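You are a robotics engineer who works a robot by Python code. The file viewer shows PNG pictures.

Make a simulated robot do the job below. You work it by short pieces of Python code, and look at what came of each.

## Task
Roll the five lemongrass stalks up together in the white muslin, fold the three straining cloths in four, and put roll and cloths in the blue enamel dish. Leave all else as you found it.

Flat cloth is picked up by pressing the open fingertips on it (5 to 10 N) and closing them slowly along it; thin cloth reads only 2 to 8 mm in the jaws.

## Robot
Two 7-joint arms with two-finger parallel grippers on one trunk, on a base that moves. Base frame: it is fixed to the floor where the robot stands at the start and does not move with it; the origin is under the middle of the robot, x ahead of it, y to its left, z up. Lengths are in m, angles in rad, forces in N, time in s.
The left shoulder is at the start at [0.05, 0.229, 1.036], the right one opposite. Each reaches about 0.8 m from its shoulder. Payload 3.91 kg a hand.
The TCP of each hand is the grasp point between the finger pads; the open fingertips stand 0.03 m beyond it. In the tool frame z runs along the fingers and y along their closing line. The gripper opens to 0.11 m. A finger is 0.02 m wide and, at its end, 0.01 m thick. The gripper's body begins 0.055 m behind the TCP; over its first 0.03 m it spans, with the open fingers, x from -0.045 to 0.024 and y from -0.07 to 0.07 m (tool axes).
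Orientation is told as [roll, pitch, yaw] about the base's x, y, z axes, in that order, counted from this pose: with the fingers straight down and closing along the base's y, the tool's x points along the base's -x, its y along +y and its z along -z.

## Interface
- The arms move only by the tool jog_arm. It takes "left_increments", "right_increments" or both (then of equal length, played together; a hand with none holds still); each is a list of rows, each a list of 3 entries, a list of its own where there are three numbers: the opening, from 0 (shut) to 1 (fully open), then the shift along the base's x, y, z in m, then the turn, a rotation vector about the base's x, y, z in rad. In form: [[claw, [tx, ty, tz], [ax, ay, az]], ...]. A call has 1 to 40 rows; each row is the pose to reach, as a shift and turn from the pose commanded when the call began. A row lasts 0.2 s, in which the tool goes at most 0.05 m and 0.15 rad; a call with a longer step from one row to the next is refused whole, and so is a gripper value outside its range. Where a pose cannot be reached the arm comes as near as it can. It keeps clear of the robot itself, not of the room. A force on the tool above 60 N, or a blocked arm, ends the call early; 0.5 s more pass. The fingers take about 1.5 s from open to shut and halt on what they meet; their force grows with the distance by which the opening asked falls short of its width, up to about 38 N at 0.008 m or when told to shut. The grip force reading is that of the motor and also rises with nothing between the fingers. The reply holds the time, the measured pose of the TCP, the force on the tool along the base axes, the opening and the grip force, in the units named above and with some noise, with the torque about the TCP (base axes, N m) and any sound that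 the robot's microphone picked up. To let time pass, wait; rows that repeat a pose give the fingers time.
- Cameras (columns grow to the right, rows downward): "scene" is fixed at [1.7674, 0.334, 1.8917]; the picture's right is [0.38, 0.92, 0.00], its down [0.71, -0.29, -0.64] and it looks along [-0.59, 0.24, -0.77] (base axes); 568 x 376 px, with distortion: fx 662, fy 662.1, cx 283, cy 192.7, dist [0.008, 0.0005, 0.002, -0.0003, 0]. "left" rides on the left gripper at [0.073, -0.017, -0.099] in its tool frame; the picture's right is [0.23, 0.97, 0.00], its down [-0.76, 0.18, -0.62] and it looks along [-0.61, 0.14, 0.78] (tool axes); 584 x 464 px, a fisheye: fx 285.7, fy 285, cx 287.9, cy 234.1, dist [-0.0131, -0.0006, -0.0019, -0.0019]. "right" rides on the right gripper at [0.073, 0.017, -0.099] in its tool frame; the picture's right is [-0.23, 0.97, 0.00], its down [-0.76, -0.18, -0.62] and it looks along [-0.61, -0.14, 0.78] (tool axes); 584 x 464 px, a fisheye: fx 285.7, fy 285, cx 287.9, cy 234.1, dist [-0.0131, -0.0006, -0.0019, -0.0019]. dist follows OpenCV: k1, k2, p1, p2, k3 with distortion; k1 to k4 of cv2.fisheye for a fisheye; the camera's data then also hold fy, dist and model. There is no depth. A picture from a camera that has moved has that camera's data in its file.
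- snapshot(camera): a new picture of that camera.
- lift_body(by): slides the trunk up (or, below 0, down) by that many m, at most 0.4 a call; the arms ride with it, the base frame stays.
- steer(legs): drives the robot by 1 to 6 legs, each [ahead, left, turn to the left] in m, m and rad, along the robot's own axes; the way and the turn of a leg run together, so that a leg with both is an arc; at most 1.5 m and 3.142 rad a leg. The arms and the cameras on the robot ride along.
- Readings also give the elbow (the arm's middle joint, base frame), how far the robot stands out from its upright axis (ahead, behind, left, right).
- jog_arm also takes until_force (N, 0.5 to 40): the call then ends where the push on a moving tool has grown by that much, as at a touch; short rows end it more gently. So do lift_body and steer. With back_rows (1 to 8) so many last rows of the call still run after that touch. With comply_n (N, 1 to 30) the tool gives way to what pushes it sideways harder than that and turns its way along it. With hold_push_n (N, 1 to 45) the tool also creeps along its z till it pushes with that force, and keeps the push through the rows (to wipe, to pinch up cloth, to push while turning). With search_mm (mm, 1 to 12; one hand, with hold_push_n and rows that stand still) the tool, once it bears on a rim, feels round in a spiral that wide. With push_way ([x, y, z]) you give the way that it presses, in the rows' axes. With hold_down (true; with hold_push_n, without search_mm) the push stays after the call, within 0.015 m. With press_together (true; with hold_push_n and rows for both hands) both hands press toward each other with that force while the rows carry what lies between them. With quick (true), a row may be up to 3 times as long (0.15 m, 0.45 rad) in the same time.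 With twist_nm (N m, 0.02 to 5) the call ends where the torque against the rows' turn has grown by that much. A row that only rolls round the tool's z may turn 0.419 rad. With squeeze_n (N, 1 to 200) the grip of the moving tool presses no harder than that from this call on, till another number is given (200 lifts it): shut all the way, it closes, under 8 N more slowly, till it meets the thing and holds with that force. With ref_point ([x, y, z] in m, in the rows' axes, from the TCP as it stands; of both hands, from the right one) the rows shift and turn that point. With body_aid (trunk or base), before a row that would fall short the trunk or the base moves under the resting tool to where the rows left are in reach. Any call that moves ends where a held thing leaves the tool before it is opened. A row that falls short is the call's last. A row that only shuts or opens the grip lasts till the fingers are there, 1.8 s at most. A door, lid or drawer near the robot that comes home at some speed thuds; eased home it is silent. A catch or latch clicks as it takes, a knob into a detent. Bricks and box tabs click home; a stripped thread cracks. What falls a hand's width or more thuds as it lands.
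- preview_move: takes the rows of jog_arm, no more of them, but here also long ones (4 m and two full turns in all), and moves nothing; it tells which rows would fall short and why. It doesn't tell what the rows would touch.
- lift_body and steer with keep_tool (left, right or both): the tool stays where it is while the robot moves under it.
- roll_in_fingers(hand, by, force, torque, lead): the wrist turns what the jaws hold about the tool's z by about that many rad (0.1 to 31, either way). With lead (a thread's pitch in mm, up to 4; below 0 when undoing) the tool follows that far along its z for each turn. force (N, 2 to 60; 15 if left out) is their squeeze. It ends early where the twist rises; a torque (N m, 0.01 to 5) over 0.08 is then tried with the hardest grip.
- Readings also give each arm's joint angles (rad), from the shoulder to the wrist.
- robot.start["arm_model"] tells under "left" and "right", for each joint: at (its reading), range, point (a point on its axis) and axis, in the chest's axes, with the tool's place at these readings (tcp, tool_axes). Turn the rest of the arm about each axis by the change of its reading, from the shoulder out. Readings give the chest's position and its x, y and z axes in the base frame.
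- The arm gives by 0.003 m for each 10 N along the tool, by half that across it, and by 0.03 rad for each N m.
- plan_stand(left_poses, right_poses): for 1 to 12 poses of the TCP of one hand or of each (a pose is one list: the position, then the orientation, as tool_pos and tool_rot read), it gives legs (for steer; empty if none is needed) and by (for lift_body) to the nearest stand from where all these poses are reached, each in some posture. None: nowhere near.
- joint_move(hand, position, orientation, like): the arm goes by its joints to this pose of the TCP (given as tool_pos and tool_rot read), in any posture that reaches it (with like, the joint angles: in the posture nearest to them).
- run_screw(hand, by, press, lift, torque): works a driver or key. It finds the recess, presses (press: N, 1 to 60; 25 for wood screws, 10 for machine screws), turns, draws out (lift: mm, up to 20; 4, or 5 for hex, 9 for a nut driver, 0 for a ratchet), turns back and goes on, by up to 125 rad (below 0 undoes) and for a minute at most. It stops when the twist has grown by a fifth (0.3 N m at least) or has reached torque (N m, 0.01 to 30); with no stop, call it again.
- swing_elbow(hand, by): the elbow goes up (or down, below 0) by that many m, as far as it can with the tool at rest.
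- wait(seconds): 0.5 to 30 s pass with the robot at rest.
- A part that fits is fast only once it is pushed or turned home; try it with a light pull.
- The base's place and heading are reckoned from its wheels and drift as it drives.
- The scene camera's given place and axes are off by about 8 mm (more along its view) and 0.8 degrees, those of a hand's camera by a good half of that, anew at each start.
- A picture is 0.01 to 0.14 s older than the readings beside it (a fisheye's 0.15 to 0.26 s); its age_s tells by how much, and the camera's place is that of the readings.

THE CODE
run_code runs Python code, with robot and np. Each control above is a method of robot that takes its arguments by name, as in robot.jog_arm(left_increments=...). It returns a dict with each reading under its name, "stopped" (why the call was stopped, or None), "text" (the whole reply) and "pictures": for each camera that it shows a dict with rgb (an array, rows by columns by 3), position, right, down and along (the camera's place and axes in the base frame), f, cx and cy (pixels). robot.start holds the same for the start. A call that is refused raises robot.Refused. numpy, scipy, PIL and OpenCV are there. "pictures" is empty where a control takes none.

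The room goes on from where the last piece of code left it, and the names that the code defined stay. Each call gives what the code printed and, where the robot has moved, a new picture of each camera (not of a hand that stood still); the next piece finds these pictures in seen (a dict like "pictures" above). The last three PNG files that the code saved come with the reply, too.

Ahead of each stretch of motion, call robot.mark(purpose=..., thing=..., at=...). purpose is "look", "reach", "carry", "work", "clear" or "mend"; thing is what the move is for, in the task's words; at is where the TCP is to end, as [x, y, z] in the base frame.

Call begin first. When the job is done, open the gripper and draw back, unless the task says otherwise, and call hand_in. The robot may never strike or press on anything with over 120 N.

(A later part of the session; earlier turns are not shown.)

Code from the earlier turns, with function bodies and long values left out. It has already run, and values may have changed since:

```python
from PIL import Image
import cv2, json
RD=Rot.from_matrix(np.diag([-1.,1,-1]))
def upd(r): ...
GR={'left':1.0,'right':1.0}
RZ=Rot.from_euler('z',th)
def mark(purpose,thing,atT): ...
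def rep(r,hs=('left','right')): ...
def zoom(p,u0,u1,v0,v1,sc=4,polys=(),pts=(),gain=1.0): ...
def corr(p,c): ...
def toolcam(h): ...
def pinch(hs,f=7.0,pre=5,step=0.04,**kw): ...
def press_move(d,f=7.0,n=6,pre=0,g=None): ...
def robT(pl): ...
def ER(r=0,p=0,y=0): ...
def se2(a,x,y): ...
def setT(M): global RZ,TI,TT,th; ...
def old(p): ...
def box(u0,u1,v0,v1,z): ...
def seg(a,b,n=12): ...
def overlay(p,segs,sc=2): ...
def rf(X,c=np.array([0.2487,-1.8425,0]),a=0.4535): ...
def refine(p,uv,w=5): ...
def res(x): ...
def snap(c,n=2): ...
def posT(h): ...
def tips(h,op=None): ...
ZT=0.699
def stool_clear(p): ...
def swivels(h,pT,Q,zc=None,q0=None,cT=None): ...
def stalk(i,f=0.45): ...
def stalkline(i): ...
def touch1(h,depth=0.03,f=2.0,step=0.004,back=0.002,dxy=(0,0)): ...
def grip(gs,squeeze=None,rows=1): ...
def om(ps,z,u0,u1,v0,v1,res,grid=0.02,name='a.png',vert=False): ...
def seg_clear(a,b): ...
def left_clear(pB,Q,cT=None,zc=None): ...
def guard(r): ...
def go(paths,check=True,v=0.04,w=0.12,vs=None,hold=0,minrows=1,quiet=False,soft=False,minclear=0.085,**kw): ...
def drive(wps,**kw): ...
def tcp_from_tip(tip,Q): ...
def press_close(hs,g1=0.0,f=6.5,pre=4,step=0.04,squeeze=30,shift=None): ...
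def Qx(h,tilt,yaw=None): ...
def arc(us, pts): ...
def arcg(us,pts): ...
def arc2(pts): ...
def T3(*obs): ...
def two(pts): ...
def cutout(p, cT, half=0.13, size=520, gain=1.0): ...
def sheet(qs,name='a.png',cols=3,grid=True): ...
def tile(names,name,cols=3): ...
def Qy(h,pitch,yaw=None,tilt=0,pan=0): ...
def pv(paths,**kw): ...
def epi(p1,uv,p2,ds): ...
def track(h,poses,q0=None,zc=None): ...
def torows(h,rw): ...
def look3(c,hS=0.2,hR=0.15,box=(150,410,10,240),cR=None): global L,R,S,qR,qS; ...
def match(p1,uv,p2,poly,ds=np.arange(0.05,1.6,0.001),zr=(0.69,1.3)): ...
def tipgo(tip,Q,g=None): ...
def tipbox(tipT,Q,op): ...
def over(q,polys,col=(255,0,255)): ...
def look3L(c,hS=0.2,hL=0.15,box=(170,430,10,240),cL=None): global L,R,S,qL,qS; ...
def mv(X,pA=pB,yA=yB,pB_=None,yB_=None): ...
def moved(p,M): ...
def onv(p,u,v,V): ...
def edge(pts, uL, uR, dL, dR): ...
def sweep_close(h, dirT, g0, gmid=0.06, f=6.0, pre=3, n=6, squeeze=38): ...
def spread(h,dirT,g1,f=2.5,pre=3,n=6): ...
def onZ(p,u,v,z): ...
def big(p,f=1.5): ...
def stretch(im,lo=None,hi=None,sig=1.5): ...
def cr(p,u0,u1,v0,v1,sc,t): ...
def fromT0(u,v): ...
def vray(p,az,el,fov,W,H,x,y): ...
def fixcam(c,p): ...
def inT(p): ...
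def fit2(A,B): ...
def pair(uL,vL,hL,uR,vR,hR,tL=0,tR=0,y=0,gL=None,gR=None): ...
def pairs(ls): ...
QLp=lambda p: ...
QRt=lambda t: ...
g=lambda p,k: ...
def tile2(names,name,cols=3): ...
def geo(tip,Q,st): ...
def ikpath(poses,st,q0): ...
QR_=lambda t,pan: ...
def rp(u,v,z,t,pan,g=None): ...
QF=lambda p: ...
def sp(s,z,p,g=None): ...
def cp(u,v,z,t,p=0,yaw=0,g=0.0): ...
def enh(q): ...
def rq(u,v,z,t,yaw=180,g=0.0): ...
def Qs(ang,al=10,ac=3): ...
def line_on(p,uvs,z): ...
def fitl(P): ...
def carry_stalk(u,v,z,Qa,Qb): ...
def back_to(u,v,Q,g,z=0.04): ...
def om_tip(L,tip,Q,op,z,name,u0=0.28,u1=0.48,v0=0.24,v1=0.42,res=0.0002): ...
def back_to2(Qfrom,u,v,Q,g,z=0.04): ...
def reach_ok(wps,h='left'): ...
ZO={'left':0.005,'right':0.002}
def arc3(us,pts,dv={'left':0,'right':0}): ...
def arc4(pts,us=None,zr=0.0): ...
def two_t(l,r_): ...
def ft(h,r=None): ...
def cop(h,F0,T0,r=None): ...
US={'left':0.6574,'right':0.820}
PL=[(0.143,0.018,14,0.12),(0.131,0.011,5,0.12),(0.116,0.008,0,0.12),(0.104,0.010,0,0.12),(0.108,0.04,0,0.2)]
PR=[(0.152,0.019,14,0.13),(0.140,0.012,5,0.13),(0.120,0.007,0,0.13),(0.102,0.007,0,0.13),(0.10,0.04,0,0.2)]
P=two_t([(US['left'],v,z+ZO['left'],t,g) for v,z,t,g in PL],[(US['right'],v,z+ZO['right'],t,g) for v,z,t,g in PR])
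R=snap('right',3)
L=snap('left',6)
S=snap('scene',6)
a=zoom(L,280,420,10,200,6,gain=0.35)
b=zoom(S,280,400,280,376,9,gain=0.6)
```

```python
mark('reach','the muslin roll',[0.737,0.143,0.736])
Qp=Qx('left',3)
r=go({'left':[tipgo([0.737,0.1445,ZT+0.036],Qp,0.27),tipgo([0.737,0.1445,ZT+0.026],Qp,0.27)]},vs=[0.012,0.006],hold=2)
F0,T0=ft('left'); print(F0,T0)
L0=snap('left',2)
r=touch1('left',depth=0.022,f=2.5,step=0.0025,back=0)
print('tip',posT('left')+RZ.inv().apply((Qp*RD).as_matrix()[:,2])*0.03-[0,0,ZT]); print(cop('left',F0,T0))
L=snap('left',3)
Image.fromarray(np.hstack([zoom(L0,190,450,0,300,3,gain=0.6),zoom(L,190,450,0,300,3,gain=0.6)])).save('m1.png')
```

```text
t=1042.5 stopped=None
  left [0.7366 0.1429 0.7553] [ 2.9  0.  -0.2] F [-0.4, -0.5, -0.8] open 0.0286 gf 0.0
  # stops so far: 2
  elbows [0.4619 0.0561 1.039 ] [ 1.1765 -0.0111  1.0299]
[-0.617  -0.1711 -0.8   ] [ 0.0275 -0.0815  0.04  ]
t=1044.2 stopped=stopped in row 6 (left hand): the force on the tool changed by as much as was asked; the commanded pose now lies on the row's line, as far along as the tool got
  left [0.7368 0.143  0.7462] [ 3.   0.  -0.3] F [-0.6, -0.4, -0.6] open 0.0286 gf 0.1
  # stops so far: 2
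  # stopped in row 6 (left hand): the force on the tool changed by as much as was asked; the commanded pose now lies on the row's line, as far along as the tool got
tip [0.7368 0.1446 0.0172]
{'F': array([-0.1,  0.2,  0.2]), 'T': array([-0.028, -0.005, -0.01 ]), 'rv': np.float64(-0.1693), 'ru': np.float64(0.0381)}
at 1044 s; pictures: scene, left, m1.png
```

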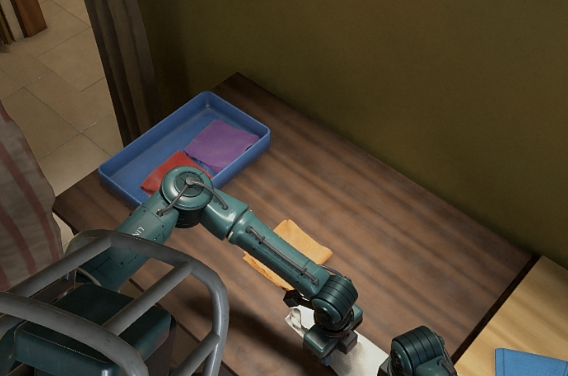

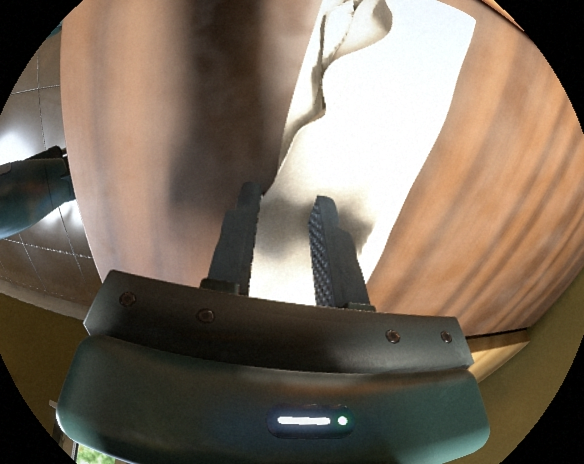

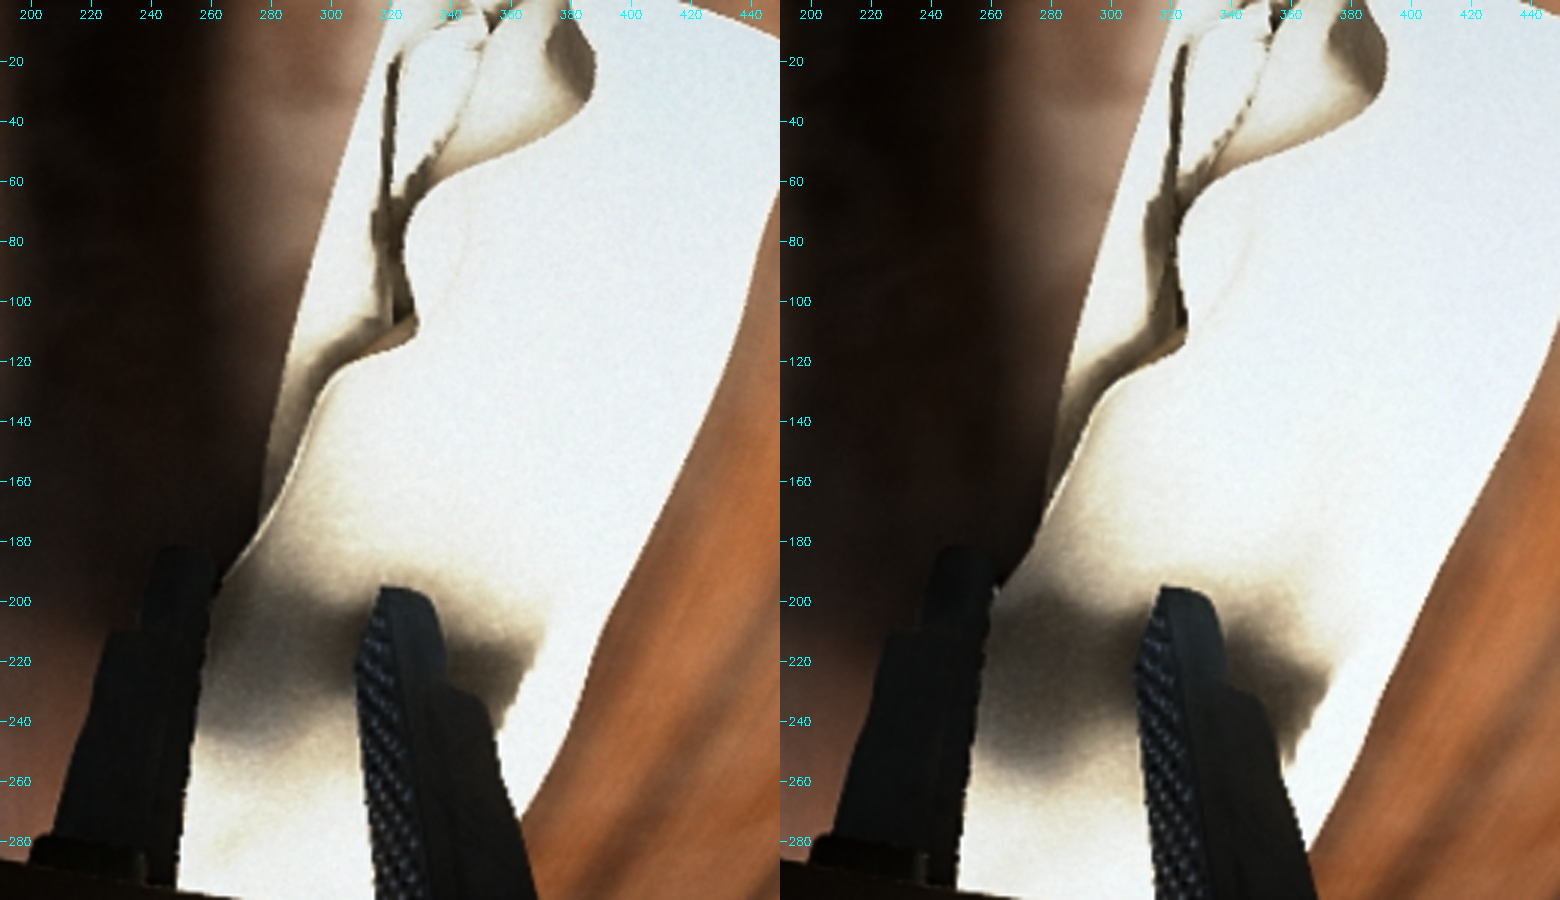

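```python
r=go({'left':[tipgo([0.737,0.1445,ZT+0.0205],Qp,0.27),tipgo([0.737,0.137,ZT+0.0205],Qp,0.27)]},v=0.005)
r=touch1('left',depth=0.016,f=2.5,step=0.002,back=0)
print('tip',posT('left')+RZ.inv().apply((Qp*RD).as_matrix()[:,2])*0.03-[0,0,ZT]); print(cop('left',F0,T0))
L=snap('left',3); R=snap('right',3)
Image.fromarray(np.hstack([zoom(L,190,450,0,300,3,gain=0.6),zoom(R,150,410,100,400,3,gain=0.6)])).save('m1.png')
om([L],ZT+0.004,0.60,0.88,0.08,0.26,0.0003,0.01,'m2.png')
```

```text
t=1045.2 stopped=None
  left [0.7369 0.1358 0.7495] [3.  0.  0.3] F [-0.6, 0.0, -1.1] open 0.0286 gf 0.0
  # stops so far: 2
  elbows [0.4604 0.0562 1.0352] [ 1.1765 -0.0111  1.0299]
t=1046.7 stopped=stopped in row 5 (left hand): the force on the tool changed by as much as was asked; the commanded pose now lies on the row's line, as far along as the tool got
  left [0.7369 0.1353 0.7454] [3.  0.  0.3] F [-0.5, 0.0, 0.0] open 0.0286 gf 0.1
  # stops so far: 2
  # stopped in row 5 (left hand): the force on the tool changed by as much as was asked; the commanded pose now lies on the row's line, as far along as the tool got
tip [0.7369 0.1368 0.0164]
{'F': array([0.21, 0.46, 0.8 ]), 'T': array([-0.02, -0.01,  0.  ]), 'rv': np.float64(-0.0422), 'ru': np.float64(0.005)}
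at 1047 s; pictures: scene, left, m1.png, m2.png
```

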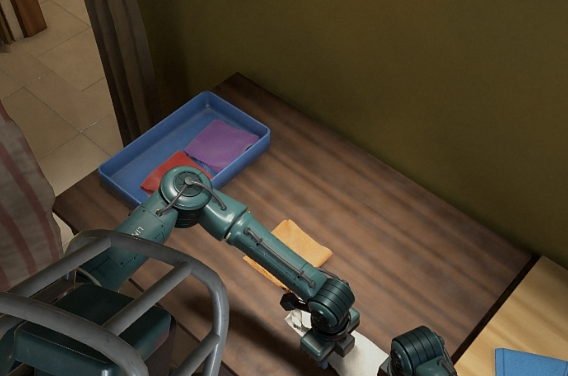

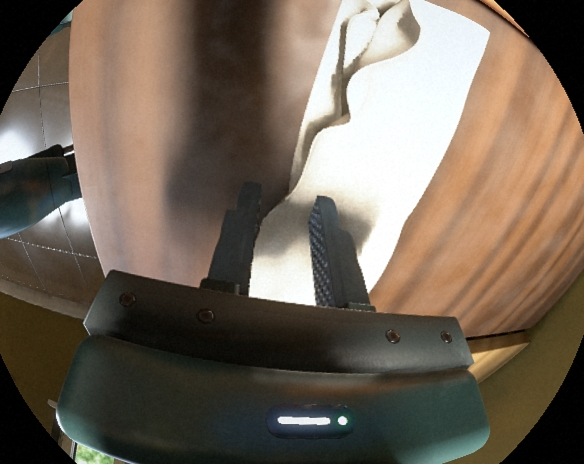

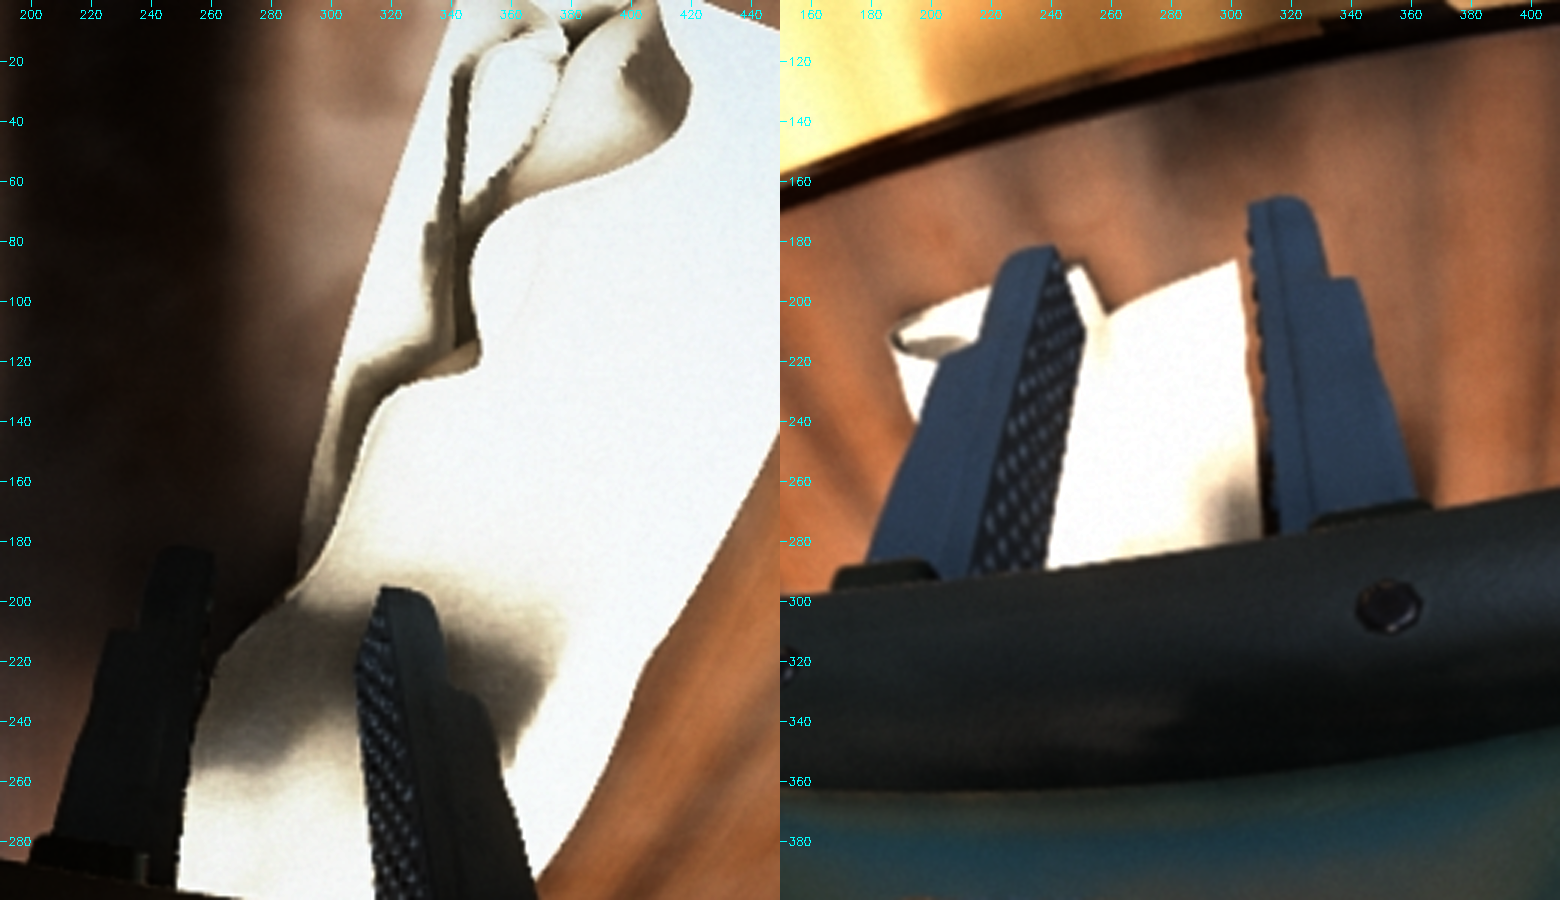

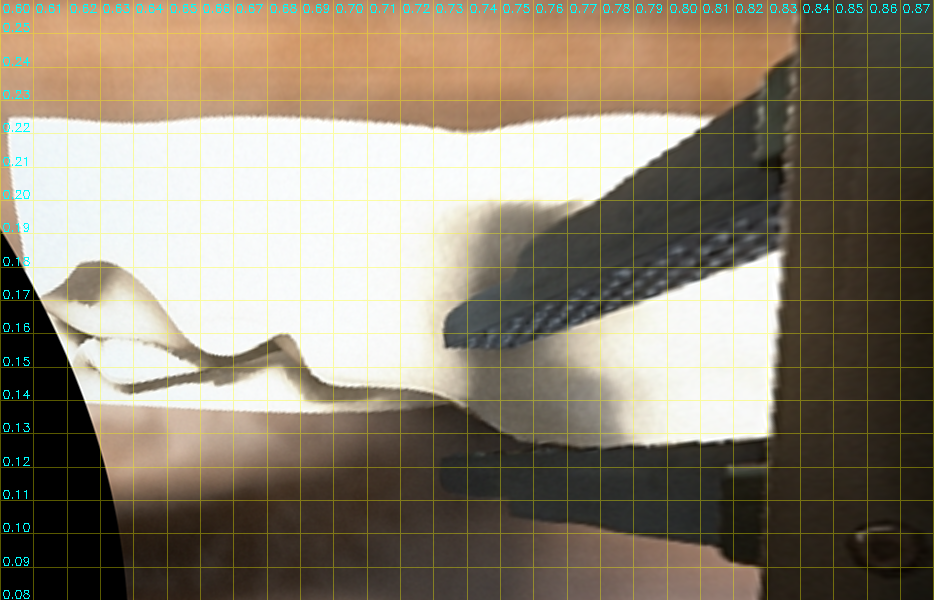

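```python
ZR=0.0048
def Ep(u,v,z,th,op):
    # near finger's inner tip edge at (u,v,z true), tilt th, opening op (m)
    t=np.radians(th)
    return tipgo([u,v+np.cos(t)*op/2,ZT+ZR+z+np.sin(t)*op/2],Qx('left',th),op/0.11)
UP=0.735
mark('work','the muslin roll: turn up its empty edge',[UP,0.20,0.736])
r=go({'left':[Ep(UP,0.122,0.034,3,0.029),Ep(UP,0.123,0.036,2,0.102),Ep(UP,0.123,0.003,1.5,0.102)]},vs=[0.012,0.0005,0.012],hold=1,minrows=1) if False else None
P={'left':[Ep(UP,0.122,0.033,3,0.045),Ep(UP,0.123,0.034,2,0.104),Ep(UP,0.123,0.003,1.5,0.104)]}
r=go(P,vs=[0.012,0.006,0.012],hold=1)
L=snap('left',3)
om([L],ZT+0.004,0.60,0.88,0.08,0.26,0.0003,0.01,'m1.png')
```

```text
t=1049.3 stopped=None
  left [0.7346 0.1739 0.7374] [ 1.5  0.  -0.1] F [-0.4, -0.3, -0.8] open 0.1039 gf 0.1
  # stops so far: 2
  elbows [0.4718 0.0565 1.02  ] [ 1.1765 -0.0111  1.0299]
at 1049 s; pictures: scene, left, m1.png
```

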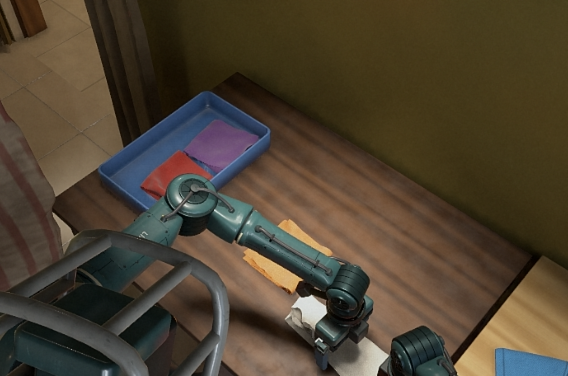

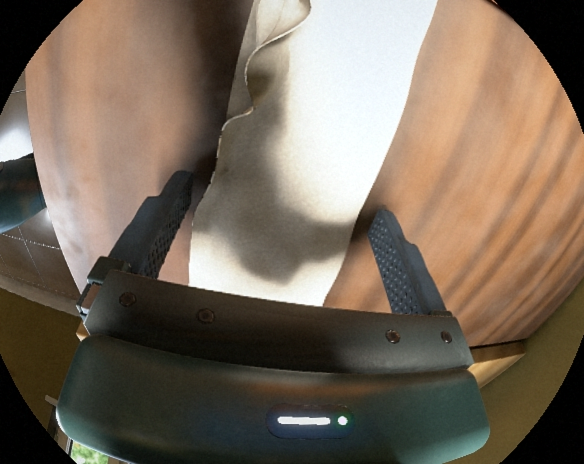

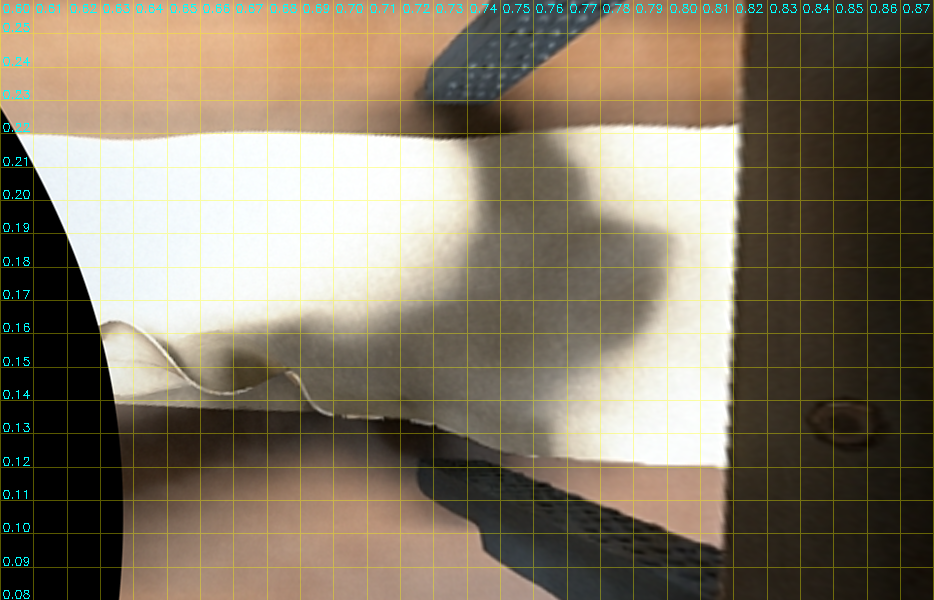

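```python
g=GR['left']; d=RZ.apply([0,0.027,0])
rows=[[g,[0,0,-0.0015],[0,0,0]]]*3+[[g,[float(d[0]*(i+1)/9),float(d[1]*(i+1)/9),-0.0015],[0,0,0]] for i in range(9)]
r=upd(robot.jog_arm(left_increments=rows,hold_push_n=3.0)); rep(r,['left'])
L=snap('left',3); S=snap('scene',3); R=snap('right',3)
om([L],ZT+0.004,0.60,0.88,0.08,0.26,0.0003,0.01,'m1.png')
Image.fromarray(np.hstack([zoom(L,150,330,20,300,4,gain=0.8),cv2.resize(zoom(S,270,410,270,376,8,gain=0.8),(1480,1120))])).save('m2.png')
```

```text
t=1052.0 stopped=None
  left [0.7347 0.1998 0.733 ] [ 0.8  0.2 -0.1] F [0.7, -2.9, 2.1] open 0.1044 gf 1.2
  # stops so far: 2
at 1052 s; pictures: scene, left, m1.png
```

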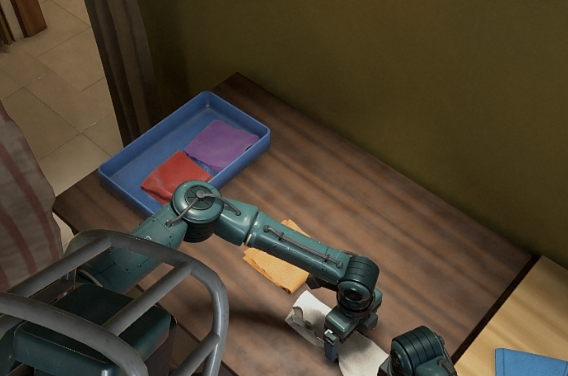

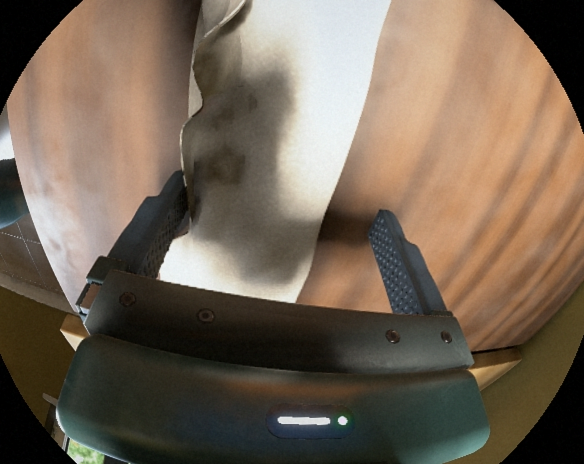

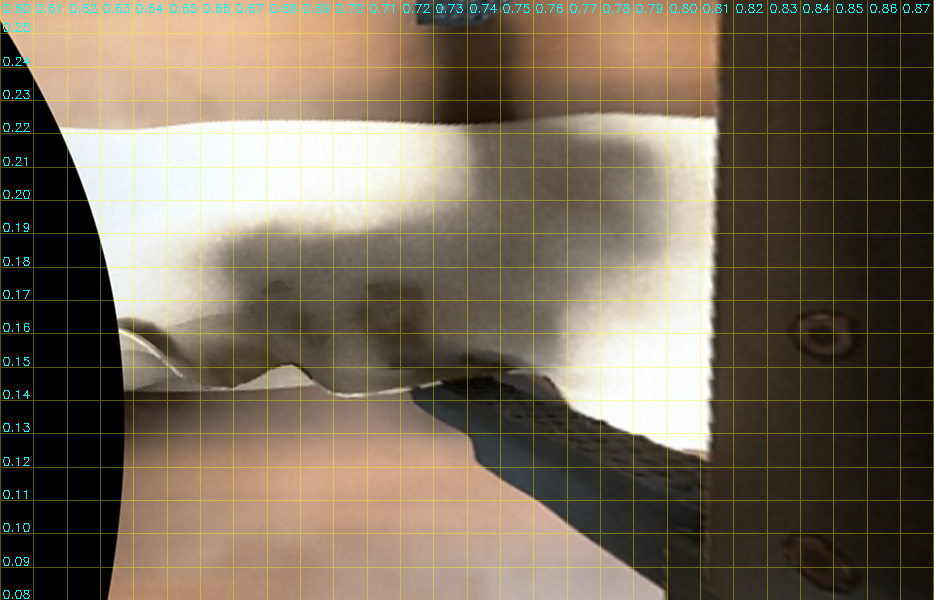

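```python
L=snap('left',6)
Image.fromarray(zoom(L,140,270,90,290,6,gain=1.4)).save('m2.png')
Image.fromarray(zoom(S,270,410,270,376,8,gain=0.8)).save('m1.png')
```

```text
at 1052 s; pictures: m2.png, m1.png
```

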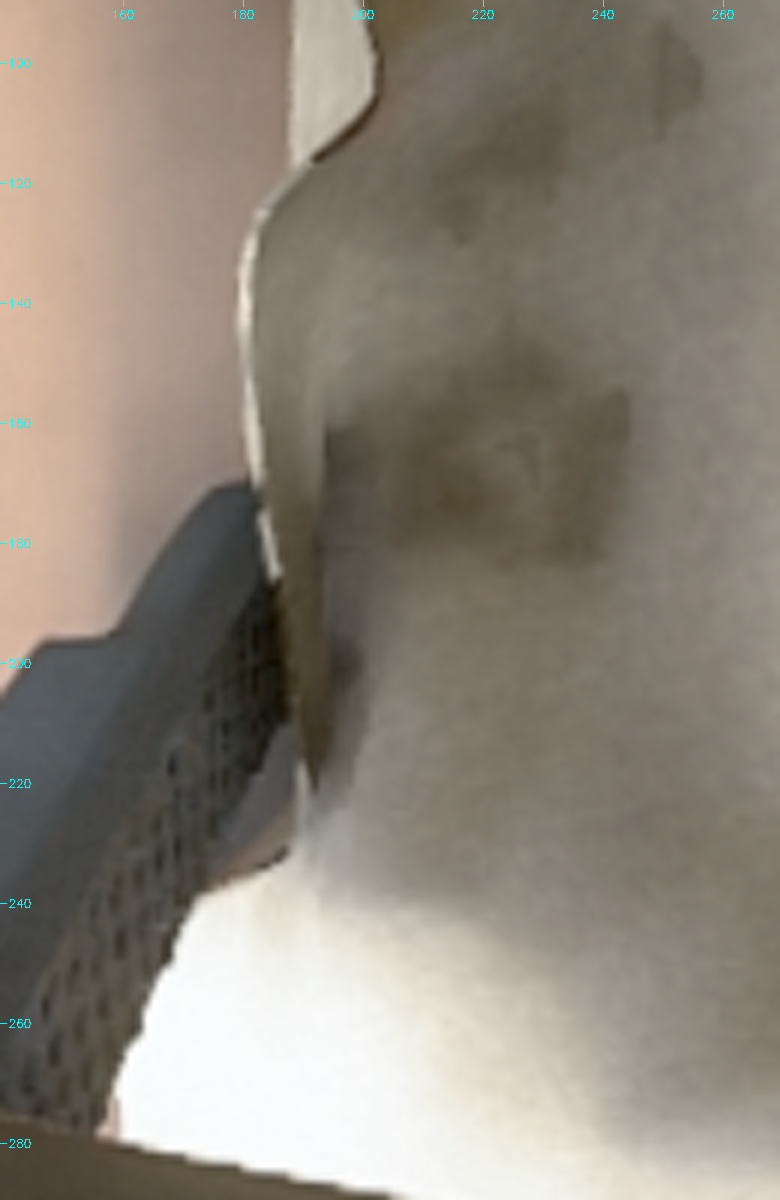

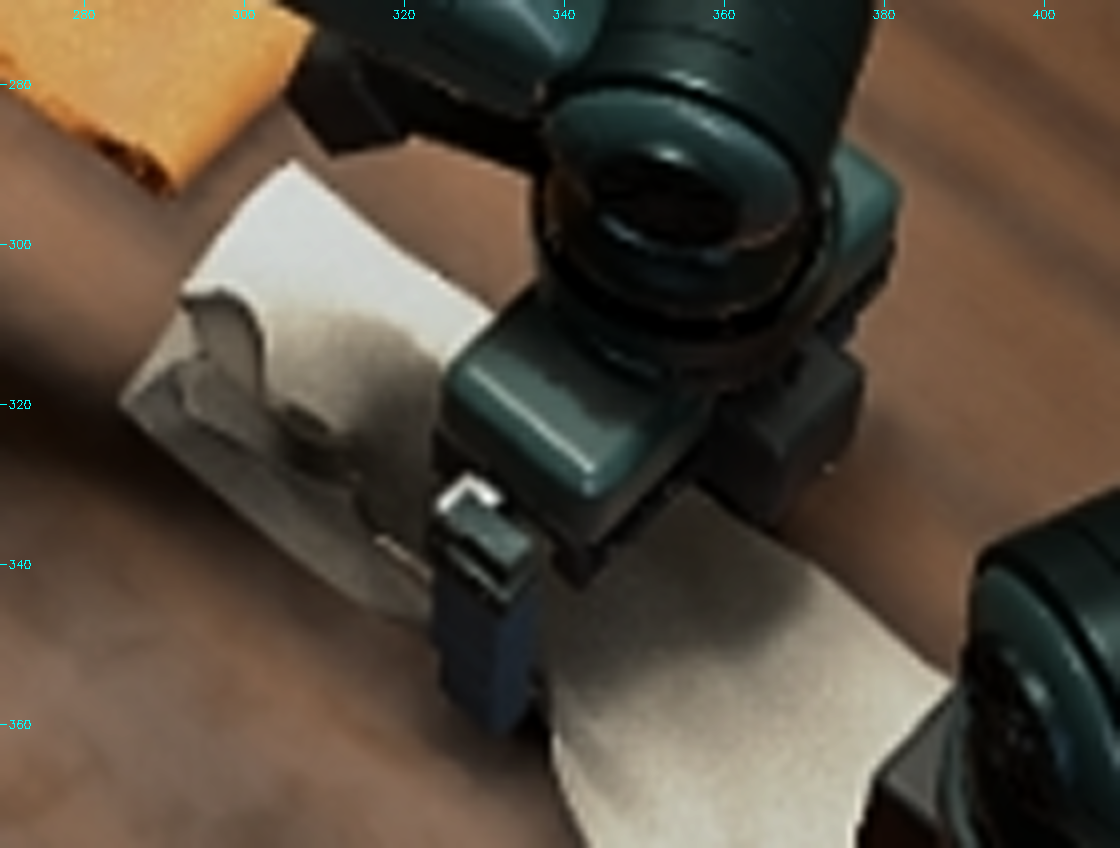

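```python
def fing(u,vn,zn,vf,zf):
    # pose from both inner tip edges (true heights)
    op=np.hypot(vf-vn,zf-zn); th=np.degrees(np.arctan2(zf-zn,vf-vn))
    return Ep(u,vn,zn,th,op)
mark('work','the muslin roll: gather the stalks',[UP,0.207,0.736])
r=go({'left':[fing(UP,0.148,0.008,0.250,0.007),fing(UP,0.156,0.008,0.240,0.005),fing(UP,0.156,0.0025,0.231,0.001)]},vs=[0.004,0.0015,0.002],w=0.03,hold=1,soft=True,squeeze_n=10)
L0=snap('left',3)
r=go({'left':[fing(UP,0.172,0.0025,0.229,0.001),fing(UP,0.190,0.0025,0.228,0.001)]},v=0.002,w=0.03,hold=3,soft=True)
L=snap('left',3); S=snap('scene',3)
om([L0,L],ZT+0.004,0.60,0.88,0.10,0.26,0.0003,0.01,'m1.png',vert=True)
Image.fromarray(np.hstack([zoom(L,170,410,20,300,3,gain=0.8),zoom(S,270,410,270,376,8,gain=0.8)[:840]])).save('m2.png')
```

```text
t=1054.4 stopped=None
  left [0.7352 0.1954 0.7352] [-0.5 -0.1  0.3] F [-0.3, -0.5, -0.6] open 0.0773 gf 0.0
  # stops so far: 2
  elbows [0.4838 0.0576 1.012 ] [ 1.1765 -0.0111  1.0299]
t=1059.2 stopped=None
  left [0.7353 0.2098 0.7351] [-2.3  0.  -0.1] F [-0.2, -1.0, 1.2] open 0.0546 gf 8.9
  # stops so far: 2
  elbows [0.4943 0.0585 1.0079] [ 1.1765 -0.0111  1.0299]
at 1059 s; pictures: scene, left, m1.png, m2.png
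```

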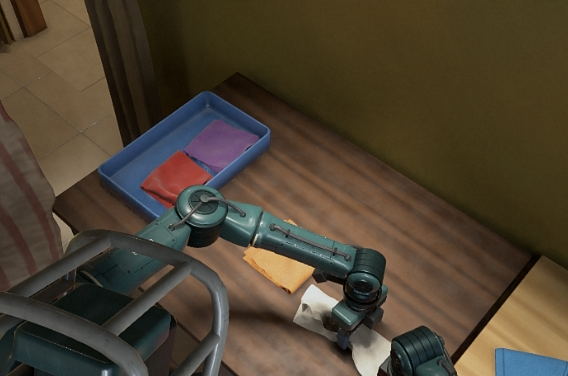

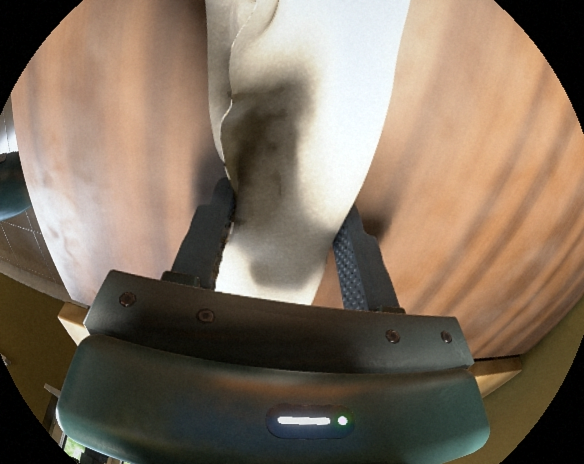

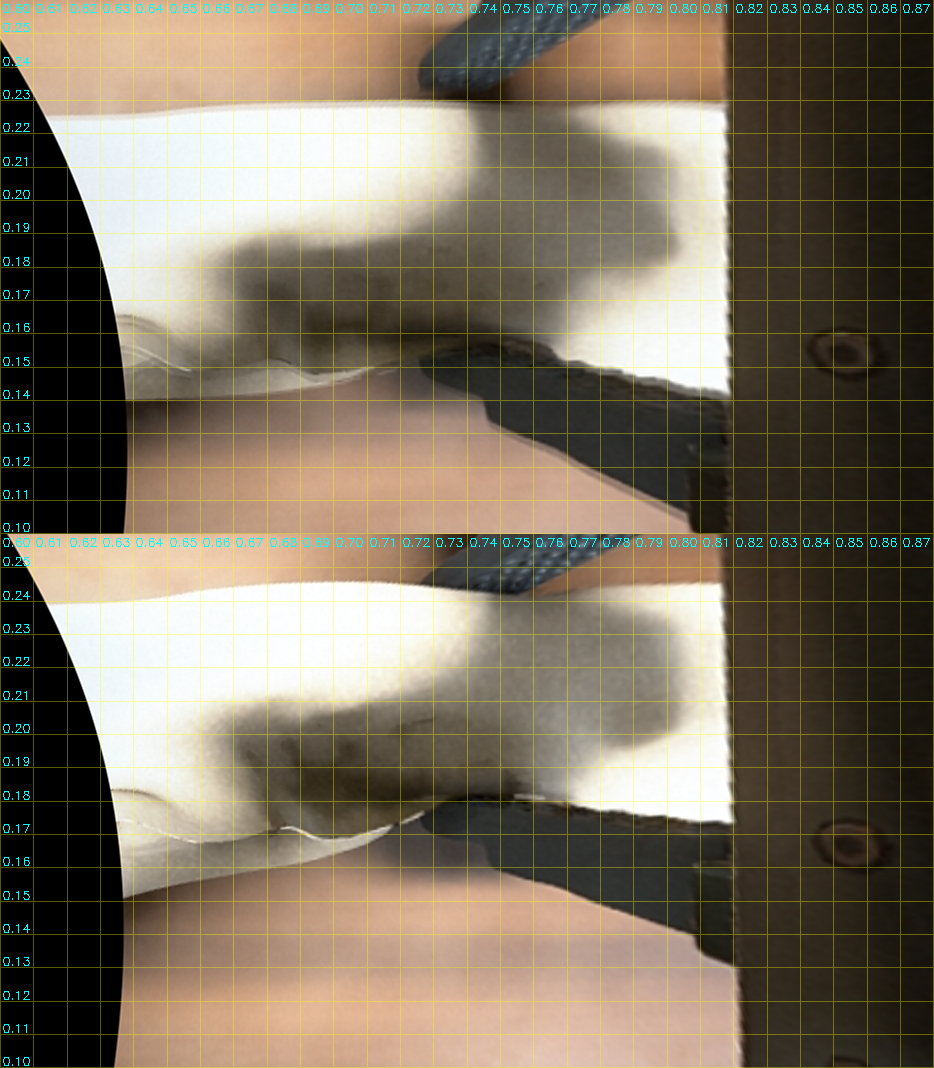

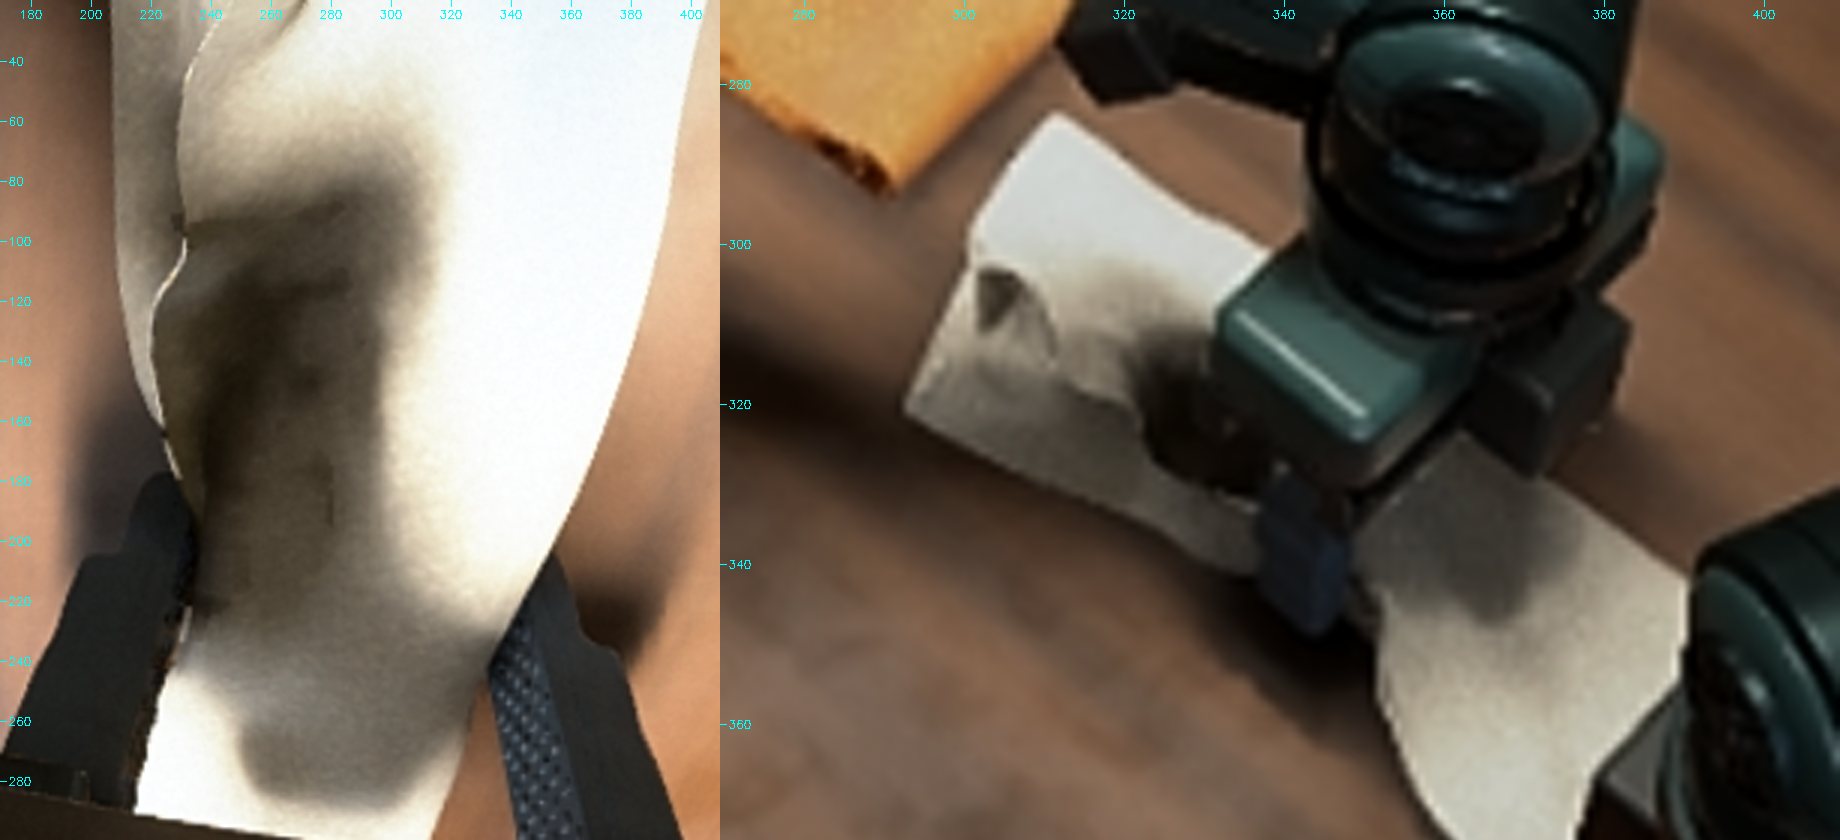

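```python
GR['left']=0.0546/0.11
N0=0.1813
P={'left':[fing(UP,N0,0.003,0.2405,0.003),fing(UP,N0+0.0005,0.0042,0.239,0.020),fing(UP,N0+0.0005,0.0062,0.228,0.035),fing(UP,N0,0.0078,0.2135,0.0368)]}
r=go(P,vs=[0.002,0.006,0.006,0.006],w=0.07,hold=2,soft=True)
L=snap('left',4); S=snap('scene',4); R=snap('right',3)
Image.fromarray(np.hstack([zoom(L,190,410,60,270,4,gain=0.9),zoom(S,270,410,270,376,8,gain=0.8)[:840]])).save('m1.png')
```

```text
t=1062.7 stopped=None
  left [0.7349 0.1779 0.7485] [42.2 -0.2 -0.2] F [-0.7, -0.3, -1.1] open 0.0426 gf 0.0
  # stops so far: 2
  elbows [0.468  0.0564 1.0298] [ 1.1765 -0.0111  1.0299]
at 1065 s; pictures: scene, left, m1.png
```

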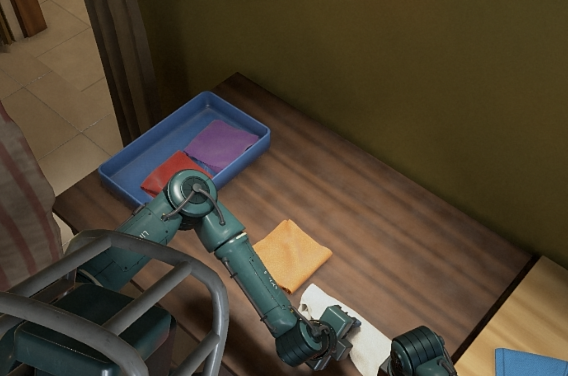

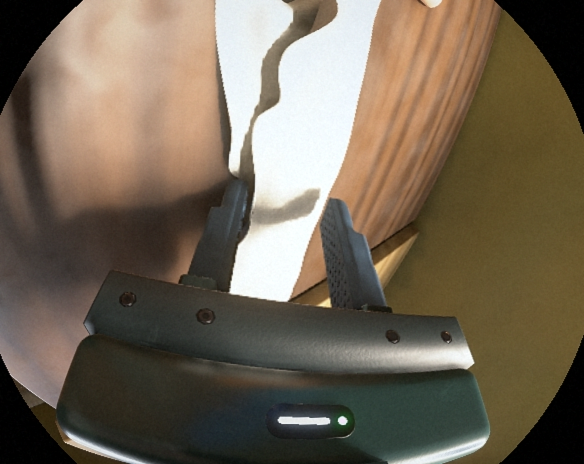

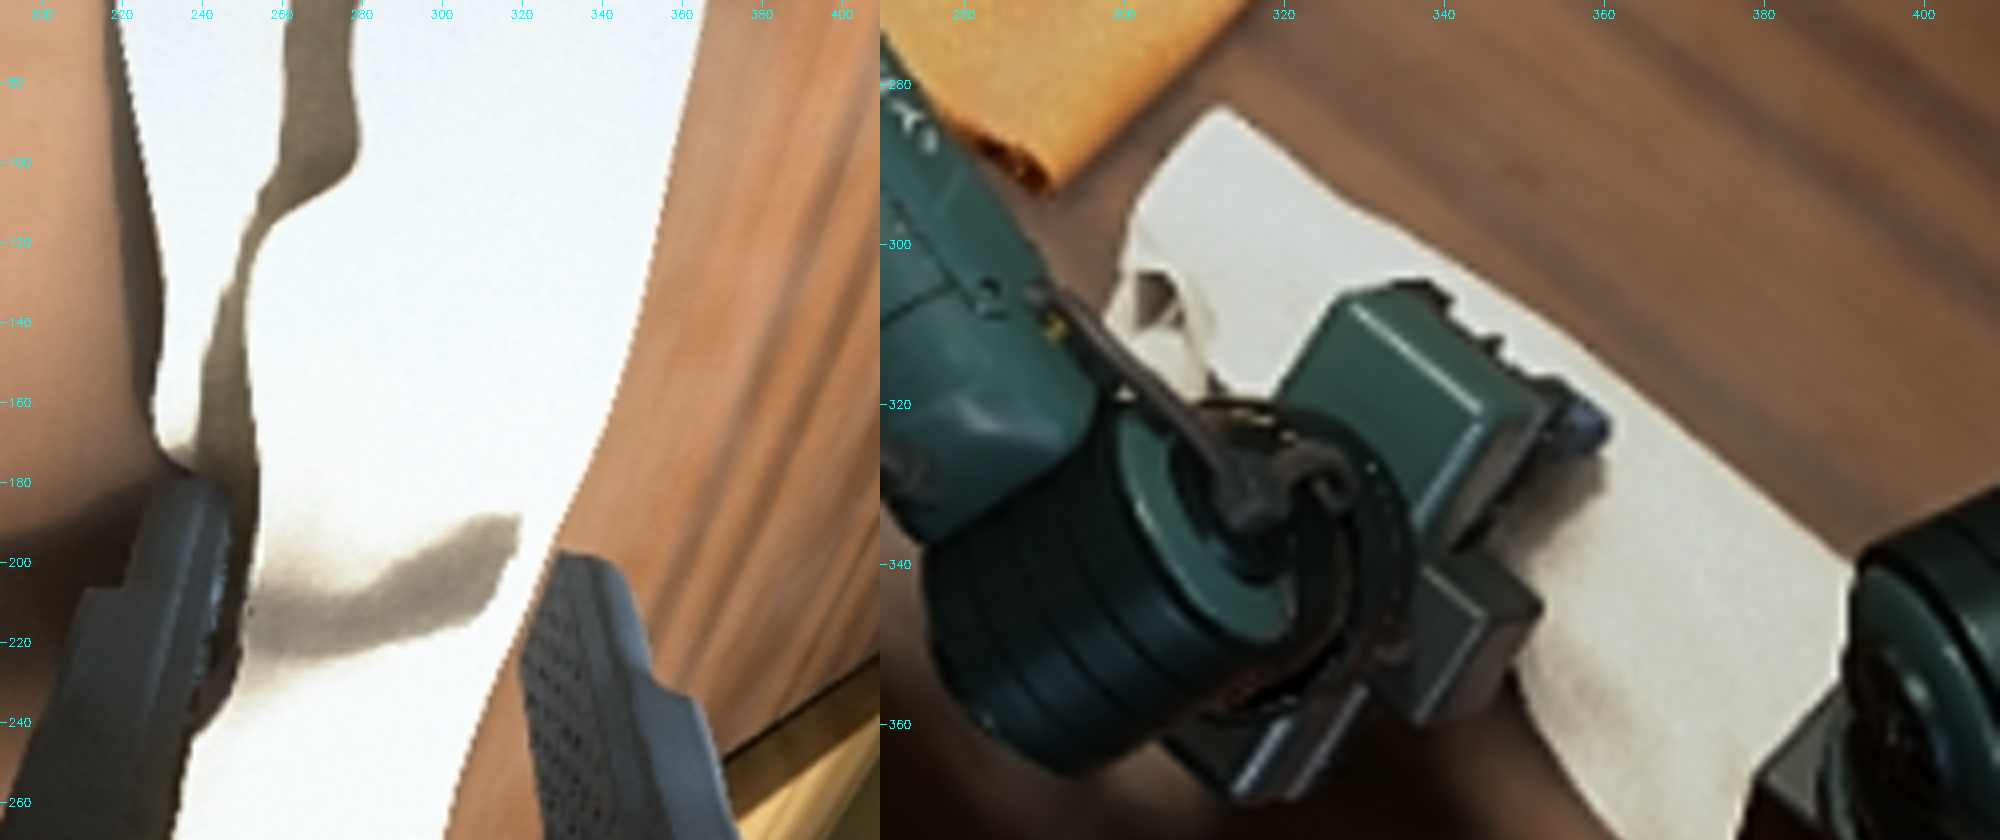

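```python
mark('work','the muslin roll: roll it on',[0.68,0.19,0.76])
pr=posT('right')
P={'left':[Ep(UP,0.166,0.009,42,0.043),Ep(0.728,0.160,0.03,30,0.035),tipgo([0.68,0.18,ZT+0.062],Qx('left',0),0.0)],
   'right':[(pr,None,0.25),(pr+[-0.02,0.02,0],None,0.15),tipgo([0.815,0.18,ZT+0.06],Qx('right',0),0.0)]}
r=go(P,vs=[0.008,0.015,0.02],w=0.11,hold=2,squeeze_n=38)
L=snap('left',4); S=snap('scene',4); R=snap('right',4)
om([L,R,S],ZT+0.008,0.58,0.90,0.10,0.30,0.0005,0.02,'m1.png')
Image.fromarray(np.hstack([zoom(L,190,450,40,300,3,gain=0.6),zoom(R,130,390,40,300,3,gain=0.6)])).save('m2.png')
```

```text
t=1067.4 stopped=None
  left [0.6792 0.1798 0.7906] [-0.2  0.1 -0. ] F [-0.4, -0.4, -0.8] open 0.0 gf 29.1
  right [0.815  0.1801 0.789 ] [   0.    0. -180.] F [0.9, -0.5, 0.7] open 0.0 gf 28.6
  # stops so far: 2
  elbows [0.421  0.0461 1.0568] [1.0838 0.0413 1.019 ]
at 1067 s; pictures: scene, right, left, m1.png, m2.png
```

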